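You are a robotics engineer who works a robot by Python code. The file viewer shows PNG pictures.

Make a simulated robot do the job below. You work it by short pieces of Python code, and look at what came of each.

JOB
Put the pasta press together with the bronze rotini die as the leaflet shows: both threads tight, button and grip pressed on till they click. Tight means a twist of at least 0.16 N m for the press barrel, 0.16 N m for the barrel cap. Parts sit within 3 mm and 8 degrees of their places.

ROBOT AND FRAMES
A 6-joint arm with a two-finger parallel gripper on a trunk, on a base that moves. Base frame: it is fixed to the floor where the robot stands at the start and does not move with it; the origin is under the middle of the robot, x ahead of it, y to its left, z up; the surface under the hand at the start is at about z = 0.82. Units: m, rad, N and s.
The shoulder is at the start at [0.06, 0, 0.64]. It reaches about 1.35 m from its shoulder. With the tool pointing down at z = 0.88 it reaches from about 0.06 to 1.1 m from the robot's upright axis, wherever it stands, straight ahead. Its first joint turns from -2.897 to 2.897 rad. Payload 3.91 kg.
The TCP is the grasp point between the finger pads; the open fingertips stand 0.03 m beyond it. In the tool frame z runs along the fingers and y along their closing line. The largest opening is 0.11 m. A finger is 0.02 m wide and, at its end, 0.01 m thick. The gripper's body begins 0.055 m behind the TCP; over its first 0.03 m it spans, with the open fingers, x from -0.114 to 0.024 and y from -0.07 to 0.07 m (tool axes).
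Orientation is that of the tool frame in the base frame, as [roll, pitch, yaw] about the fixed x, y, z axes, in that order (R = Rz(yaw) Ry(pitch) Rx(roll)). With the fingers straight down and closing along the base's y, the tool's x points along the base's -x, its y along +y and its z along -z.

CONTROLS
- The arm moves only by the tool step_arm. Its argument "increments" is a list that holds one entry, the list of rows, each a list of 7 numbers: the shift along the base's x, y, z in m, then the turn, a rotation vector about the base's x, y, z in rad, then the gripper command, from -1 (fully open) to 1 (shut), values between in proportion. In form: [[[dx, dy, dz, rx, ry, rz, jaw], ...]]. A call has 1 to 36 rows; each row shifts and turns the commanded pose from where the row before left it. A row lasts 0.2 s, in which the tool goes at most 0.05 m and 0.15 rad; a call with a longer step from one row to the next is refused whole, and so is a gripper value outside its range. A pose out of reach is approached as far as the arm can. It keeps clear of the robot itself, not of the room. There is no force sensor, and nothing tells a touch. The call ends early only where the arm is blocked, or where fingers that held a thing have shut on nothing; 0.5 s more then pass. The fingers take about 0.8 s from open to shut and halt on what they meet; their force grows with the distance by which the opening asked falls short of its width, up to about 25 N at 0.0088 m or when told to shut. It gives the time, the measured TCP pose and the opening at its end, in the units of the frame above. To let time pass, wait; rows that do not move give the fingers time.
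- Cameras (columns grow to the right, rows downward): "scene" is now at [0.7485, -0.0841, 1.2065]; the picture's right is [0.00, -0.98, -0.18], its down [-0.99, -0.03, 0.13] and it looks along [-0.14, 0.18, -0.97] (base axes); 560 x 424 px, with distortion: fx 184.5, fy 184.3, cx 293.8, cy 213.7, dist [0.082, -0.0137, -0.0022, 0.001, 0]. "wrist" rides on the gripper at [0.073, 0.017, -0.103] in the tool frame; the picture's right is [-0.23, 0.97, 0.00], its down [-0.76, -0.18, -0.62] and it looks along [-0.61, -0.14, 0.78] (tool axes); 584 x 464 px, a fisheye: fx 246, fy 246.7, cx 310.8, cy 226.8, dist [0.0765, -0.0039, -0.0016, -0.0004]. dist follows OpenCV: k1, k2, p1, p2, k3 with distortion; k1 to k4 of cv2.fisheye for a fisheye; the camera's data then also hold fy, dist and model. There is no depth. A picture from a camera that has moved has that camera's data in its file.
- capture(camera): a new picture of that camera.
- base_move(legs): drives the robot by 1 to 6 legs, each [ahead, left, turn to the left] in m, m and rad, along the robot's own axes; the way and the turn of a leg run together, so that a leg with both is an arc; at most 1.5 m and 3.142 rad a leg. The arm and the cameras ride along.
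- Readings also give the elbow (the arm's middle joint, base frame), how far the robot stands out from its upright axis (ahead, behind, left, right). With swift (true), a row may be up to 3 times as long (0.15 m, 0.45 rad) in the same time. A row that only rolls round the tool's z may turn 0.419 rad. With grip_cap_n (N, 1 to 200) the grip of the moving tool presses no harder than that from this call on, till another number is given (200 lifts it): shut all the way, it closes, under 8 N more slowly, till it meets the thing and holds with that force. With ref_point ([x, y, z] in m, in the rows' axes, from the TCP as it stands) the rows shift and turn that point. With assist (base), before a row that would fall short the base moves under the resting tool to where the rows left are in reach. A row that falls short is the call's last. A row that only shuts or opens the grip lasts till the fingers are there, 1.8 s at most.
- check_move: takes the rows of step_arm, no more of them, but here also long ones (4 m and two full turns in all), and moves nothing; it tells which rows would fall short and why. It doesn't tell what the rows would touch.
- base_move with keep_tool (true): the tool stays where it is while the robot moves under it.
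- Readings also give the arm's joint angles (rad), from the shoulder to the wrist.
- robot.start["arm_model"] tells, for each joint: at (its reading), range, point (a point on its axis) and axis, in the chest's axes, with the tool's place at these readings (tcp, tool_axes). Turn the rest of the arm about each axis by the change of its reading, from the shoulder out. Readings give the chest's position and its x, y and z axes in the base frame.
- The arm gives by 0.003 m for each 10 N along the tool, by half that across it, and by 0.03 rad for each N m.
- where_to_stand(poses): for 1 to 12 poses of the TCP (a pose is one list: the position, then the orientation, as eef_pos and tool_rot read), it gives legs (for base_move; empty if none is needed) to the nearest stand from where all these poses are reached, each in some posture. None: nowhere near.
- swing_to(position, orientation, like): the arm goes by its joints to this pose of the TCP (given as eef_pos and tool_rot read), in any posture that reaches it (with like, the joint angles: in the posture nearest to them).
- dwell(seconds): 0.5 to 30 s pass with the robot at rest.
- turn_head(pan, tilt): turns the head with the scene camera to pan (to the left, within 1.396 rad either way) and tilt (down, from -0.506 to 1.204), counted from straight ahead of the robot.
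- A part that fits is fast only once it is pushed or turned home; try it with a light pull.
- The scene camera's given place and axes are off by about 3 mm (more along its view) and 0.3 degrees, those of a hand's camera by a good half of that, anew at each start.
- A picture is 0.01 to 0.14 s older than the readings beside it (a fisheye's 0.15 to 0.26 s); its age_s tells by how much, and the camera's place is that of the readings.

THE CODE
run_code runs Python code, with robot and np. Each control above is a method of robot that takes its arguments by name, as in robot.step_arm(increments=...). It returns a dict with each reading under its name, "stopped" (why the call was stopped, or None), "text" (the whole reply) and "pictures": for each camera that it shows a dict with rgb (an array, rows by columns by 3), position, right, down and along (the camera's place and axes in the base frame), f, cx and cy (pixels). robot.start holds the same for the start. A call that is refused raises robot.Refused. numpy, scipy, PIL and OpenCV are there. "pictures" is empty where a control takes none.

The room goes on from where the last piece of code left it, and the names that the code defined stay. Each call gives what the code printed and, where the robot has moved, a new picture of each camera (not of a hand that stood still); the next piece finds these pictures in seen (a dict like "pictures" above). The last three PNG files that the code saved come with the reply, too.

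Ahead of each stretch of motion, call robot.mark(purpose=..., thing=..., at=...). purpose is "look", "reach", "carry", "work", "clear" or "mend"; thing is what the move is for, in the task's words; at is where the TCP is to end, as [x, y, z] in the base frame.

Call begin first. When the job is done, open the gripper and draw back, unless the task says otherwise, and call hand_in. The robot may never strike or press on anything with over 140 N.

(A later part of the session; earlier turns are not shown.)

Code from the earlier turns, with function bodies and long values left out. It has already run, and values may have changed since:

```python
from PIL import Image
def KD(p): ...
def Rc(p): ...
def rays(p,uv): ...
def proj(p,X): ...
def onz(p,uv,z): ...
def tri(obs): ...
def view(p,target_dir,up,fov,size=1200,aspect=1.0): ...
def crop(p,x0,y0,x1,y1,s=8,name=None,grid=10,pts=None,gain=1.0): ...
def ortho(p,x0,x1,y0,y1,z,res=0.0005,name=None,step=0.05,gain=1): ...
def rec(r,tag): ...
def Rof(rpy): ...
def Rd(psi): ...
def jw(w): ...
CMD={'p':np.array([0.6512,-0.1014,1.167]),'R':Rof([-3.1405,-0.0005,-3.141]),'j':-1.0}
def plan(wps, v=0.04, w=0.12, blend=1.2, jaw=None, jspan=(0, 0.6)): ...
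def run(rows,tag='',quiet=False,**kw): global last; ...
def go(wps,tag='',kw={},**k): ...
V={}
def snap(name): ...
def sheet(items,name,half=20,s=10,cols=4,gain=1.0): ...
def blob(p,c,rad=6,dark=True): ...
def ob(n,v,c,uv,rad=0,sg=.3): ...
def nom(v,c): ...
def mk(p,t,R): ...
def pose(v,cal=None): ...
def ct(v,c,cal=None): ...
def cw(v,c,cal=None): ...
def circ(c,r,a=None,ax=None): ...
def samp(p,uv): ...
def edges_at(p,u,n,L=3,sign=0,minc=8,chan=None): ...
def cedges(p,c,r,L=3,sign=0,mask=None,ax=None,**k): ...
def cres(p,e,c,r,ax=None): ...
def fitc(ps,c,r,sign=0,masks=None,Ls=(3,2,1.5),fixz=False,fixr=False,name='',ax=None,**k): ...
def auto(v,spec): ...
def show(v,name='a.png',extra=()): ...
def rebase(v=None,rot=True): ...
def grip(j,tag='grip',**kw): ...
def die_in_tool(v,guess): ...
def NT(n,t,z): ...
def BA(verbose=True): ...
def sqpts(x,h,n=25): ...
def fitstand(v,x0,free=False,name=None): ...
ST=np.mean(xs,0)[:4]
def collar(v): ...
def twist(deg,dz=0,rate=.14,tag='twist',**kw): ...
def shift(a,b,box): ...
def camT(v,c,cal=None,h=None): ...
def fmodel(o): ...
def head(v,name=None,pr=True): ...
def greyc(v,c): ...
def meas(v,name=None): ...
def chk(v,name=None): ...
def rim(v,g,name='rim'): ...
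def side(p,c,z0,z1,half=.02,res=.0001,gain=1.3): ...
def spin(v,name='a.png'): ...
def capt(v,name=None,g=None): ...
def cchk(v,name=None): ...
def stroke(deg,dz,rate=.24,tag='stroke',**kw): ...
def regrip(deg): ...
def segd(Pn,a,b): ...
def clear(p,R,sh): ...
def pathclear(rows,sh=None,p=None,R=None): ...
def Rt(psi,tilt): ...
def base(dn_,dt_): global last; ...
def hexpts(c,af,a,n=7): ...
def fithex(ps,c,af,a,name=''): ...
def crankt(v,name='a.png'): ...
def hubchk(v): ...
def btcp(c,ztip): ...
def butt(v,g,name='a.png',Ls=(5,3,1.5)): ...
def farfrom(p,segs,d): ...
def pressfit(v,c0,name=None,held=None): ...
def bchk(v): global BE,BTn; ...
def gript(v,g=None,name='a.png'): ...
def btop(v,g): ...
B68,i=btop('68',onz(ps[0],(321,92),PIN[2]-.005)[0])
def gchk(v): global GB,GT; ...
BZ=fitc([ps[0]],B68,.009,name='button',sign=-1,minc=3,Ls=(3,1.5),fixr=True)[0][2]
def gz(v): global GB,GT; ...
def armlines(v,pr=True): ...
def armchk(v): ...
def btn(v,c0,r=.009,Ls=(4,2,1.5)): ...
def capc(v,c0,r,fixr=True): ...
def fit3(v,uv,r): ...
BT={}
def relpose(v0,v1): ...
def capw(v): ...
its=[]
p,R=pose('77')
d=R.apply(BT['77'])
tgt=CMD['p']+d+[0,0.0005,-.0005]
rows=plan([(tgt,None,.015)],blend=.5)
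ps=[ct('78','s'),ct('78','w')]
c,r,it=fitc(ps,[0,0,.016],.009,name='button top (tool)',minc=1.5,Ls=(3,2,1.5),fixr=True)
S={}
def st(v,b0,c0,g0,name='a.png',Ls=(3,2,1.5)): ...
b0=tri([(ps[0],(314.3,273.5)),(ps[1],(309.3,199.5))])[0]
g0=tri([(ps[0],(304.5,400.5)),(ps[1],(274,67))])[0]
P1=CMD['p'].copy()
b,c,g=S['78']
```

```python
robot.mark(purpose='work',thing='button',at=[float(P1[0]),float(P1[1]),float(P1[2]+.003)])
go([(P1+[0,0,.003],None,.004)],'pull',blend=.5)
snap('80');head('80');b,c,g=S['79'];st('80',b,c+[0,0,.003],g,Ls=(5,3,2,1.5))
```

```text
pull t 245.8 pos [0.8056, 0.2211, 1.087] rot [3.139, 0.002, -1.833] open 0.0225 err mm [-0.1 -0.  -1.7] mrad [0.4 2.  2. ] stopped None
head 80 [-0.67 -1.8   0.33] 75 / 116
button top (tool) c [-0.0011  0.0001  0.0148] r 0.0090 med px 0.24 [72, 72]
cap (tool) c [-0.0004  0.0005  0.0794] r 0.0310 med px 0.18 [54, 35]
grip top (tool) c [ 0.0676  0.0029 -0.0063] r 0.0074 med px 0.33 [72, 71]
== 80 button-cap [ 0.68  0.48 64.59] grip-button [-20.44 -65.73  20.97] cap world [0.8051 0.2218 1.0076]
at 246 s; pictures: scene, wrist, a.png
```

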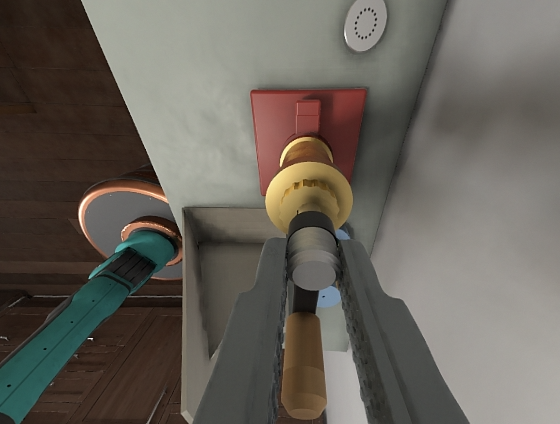

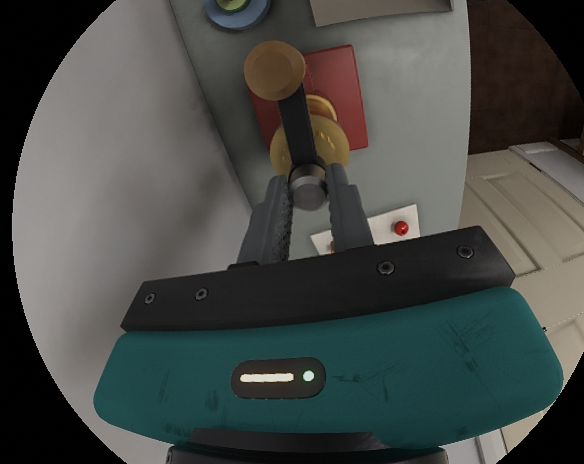

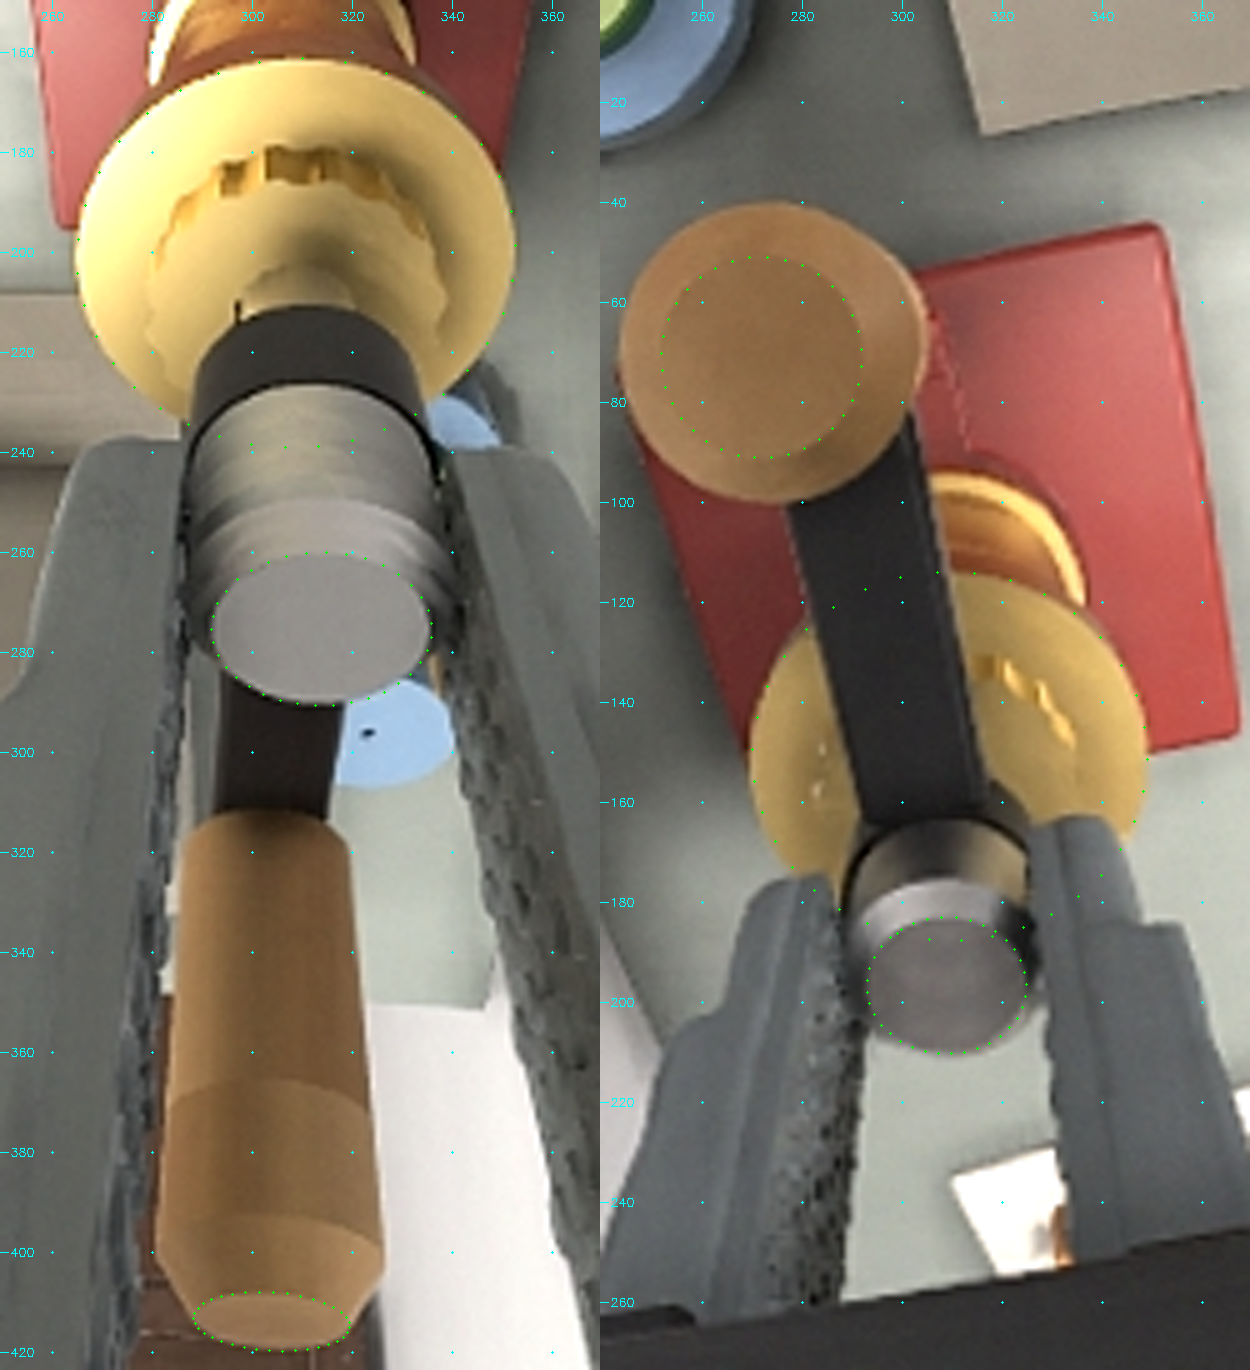

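```python
robot.mark(purpose='work',thing='button',at=[float(P1[0]),float(P1[1]),float(P1[2]-.002)])
go([(P1+[0,0,-.002],None,.003)],'down',blend=.5)
snap('81');head('81');b,c,g=S['79'];st('81',b,c,g,'b.png')
robot.mark(purpose='clear',thing='button',at=[float(P1[0]),float(P1[1]),1.19])
grip(jw(.042),'open')
rows=plan([(np.array([P1[0],P1[1],1.19]),None,.025)],jaw=-1,jspan=(.3,1),blend=.5);print(pathclear(rows))
run(rows,'rise')
snap('82');head('82');dz=np.array([0,0,1.19-(P1[2]-.001)]);b,c,g=S['81'];st('82',b+dz,c+dz,g+dz,'b.png');fitstand('82',ST);show('82')
```

```text
down t 246.7 pos [0.805, 0.2207, 1.0844] rot [3.139, 0.002, -1.833] open 0.0225 err mm [-0.7 -0.4  0.7] mrad [0.4 2.  2. ] stopped None
head 81 [-0.49 -1.86  0.38] 68 / 116
button top (tool) c [-0.0012  0.0001  0.0148] r 0.0090 med px 0.21 [72, 72]
cap (tool) c [0.0001 0.0002 0.0775] r 0.0310 med px 0.10 [54, 36]
grip top (tool) c [ 0.0676  0.0029 -0.0065] r 0.0074 med px 0.26 [72, 71]
== 81 button-cap [ 0.51  1.   62.71] grip-button [-20.52 -65.75  21.15] cap world [0.8047 0.2209 1.0069]
open t 247.4 pos [0.805, 0.2204, 1.0839] rot [3.139, 0.001, -1.833] open 0.0418 err mm [-0.7 -0.7  0.2] mrad [-0.6  2.3  2. ] stopped None
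clear mm {'fore': 123, 'upper': 223, 'wrist': 127, 'body': 97, 'head': 145, 'cam': 84, 'fing': 100, 'wall': 83}
0.08378617896501961
rise t 249.2 pos [0.805, 0.2212, 1.1883] rot [-3.14, 0.0, -1.834] open 0.1095 err mm [-0.7  0.1 -1.7] mrad [-2.6 -1.5  1. ] stopped None
head 82 [-0.68 -1.36 -0.55] 66 / 116
button top (tool) c [-0.0006  0.0013  0.1197] r 0.0090 med px 0.17 [72, 72]
cap (tool) c [-0.0007  0.0013  0.1814] r 0.0310 med px 0.18 [55, 47]
grip top (tool) c [0.0667 0.0023 0.0978] r 0.0074 med px 0.52 [70, 59]
== 82 button-cap [-0.17 -0.04 61.68] grip-button [-18.5  -64.78  21.94] cap world [0.8042 0.2222 1.0069]
stand 82 [0.8043 0.223  0.8396] yaw -15.25 [0.0738 0.0741] med 0.28 [array([25, 24, 25,  6]), array([25, 25, 10, 15])]
at 249 s; pictures: scene, wrist, b.png, a.png
```

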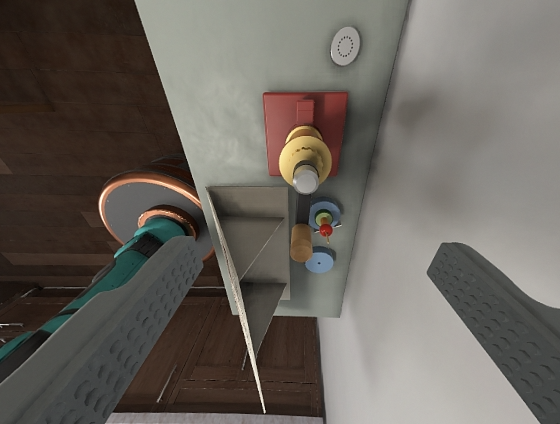

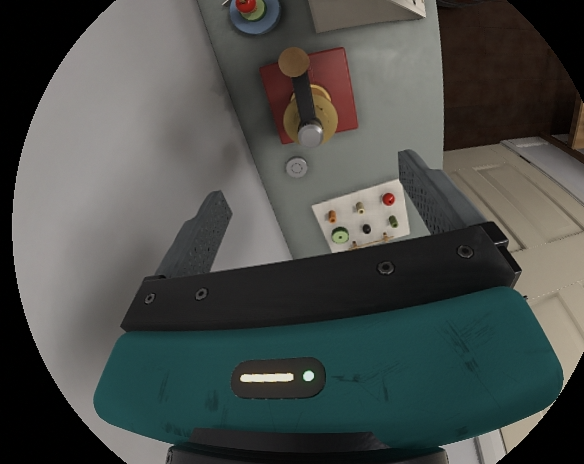

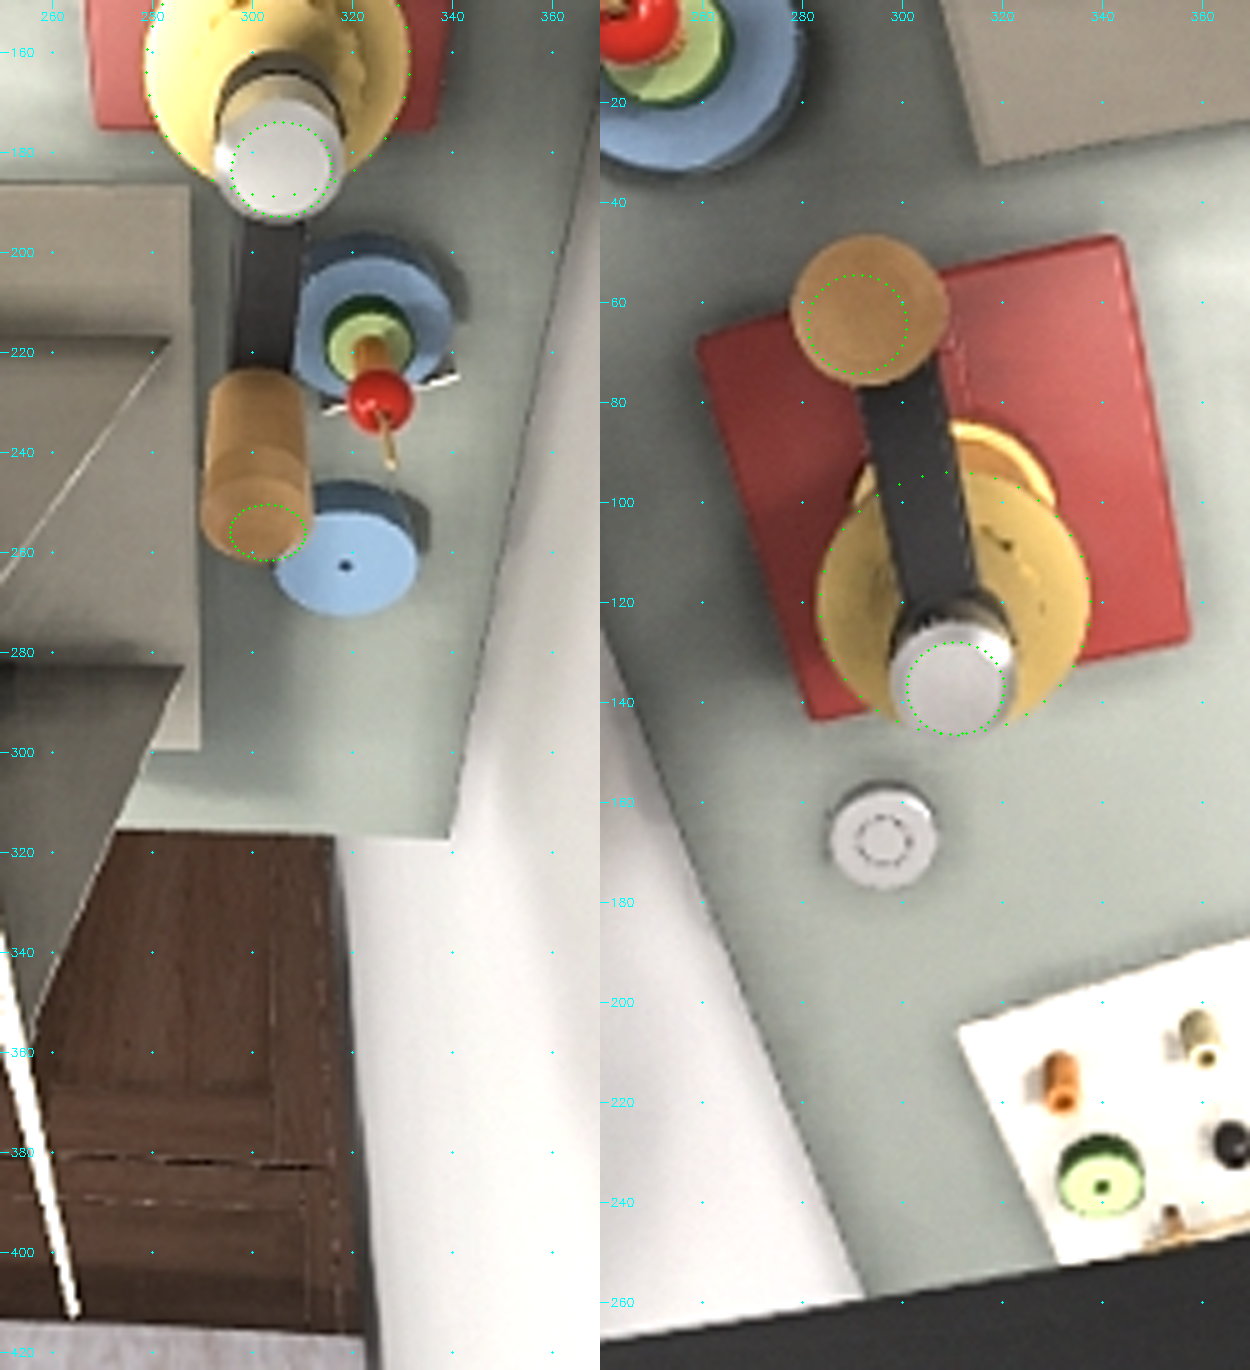

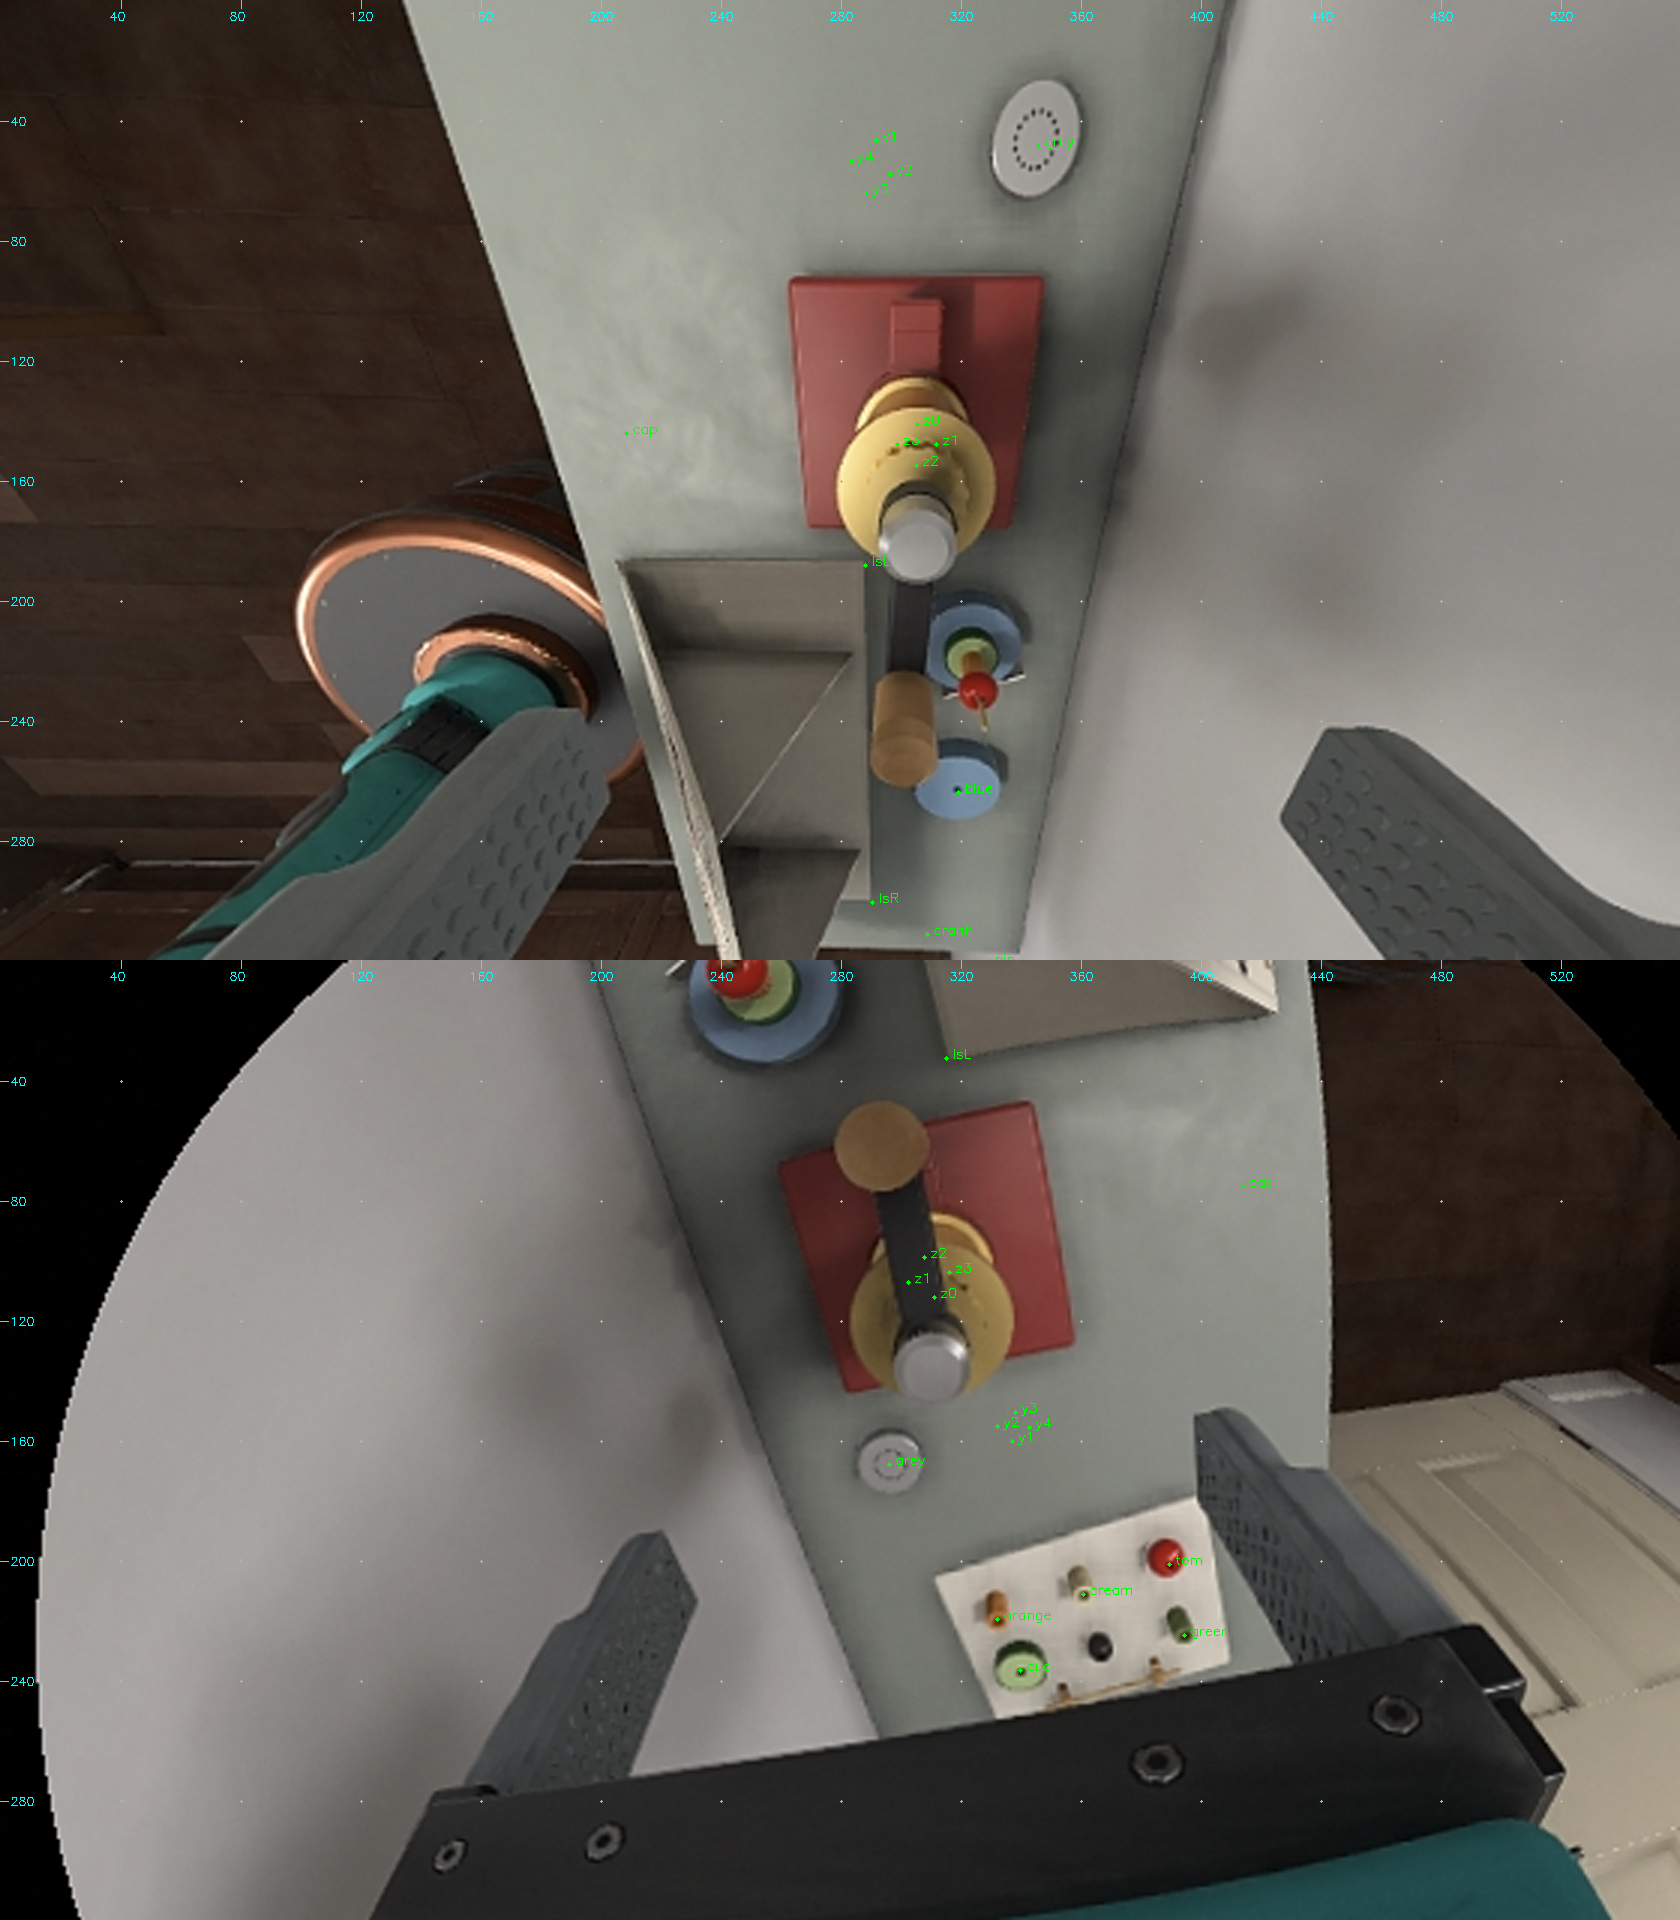

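```python
its=[]
for v in ('66','82'):
    ps=[cw(v,'s'),cw(v,'w')];c,h=pressfit(v,np.array([.8048,.2218,1.007]))
    b,r,i=fitc(ps,c+[0,0,.0615],.009,name='button '+v,minc=1.5,Ls=(2.5,1.5),fixr=True);its+=i
    print('==',v,np.round((b-c)*1e3,2))
g0=tri([(ps[0],(300.8,256.3)),(ps[1],(293,62))])[0]
g,r,i=fitc(ps,g0,.0074,name='grip top',minc=.8,Ls=(1.5,1.2),fixr=True);its+=i;print('grip-button',(g-b)*1e3,np.hypot(*(g-b)[:2]))
sheet(its,'a.png',35,7,2,gain=1.3)
```

```text
cap c [0.8054 0.2206 1.0063] r 0.0314 med px 0.11 [56, 49]
hub c [0.8065 0.219  1.0483] r 0.0130 med px 0.35 [36, 28]
button 66 c [0.806  0.2209 1.0693] r 0.0090 med px 0.19 [67, 65]
== 66 [ 0.55  0.25 62.97]
cap c [0.8042 0.222  1.0064] r 0.0312 med px 0.20 [61, 60]
hub c [0.8035 0.2206 1.0484] r 0.0130 med px 0.38 [49, 37]
button 82 c [0.8041 0.2221 1.0686] r 0.0090 med px 0.18 [72, 72]
== 82 [-0.17  0.13 62.26]
grip top c [0.7832 0.1566 1.0898] r 0.0074 med px 0.18 [69, 66]
grip-button [-20.8193 -65.5352  21.2186] 0.06876268433715484
at 249 s; pictures: a.png
```

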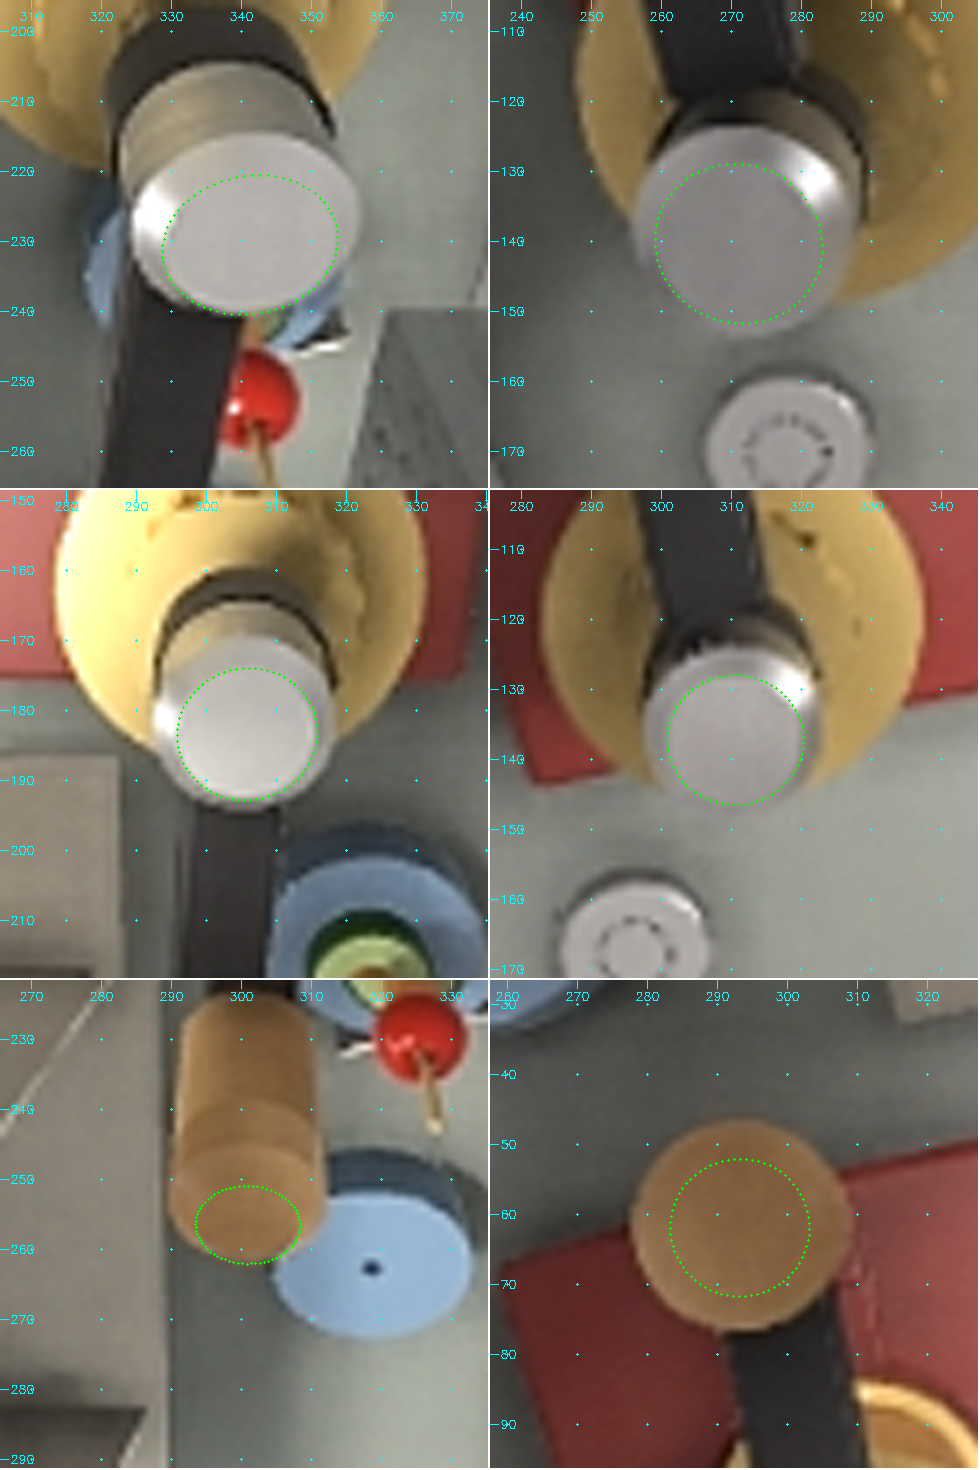

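Request:
hand_in()

```text
Handed in.
```

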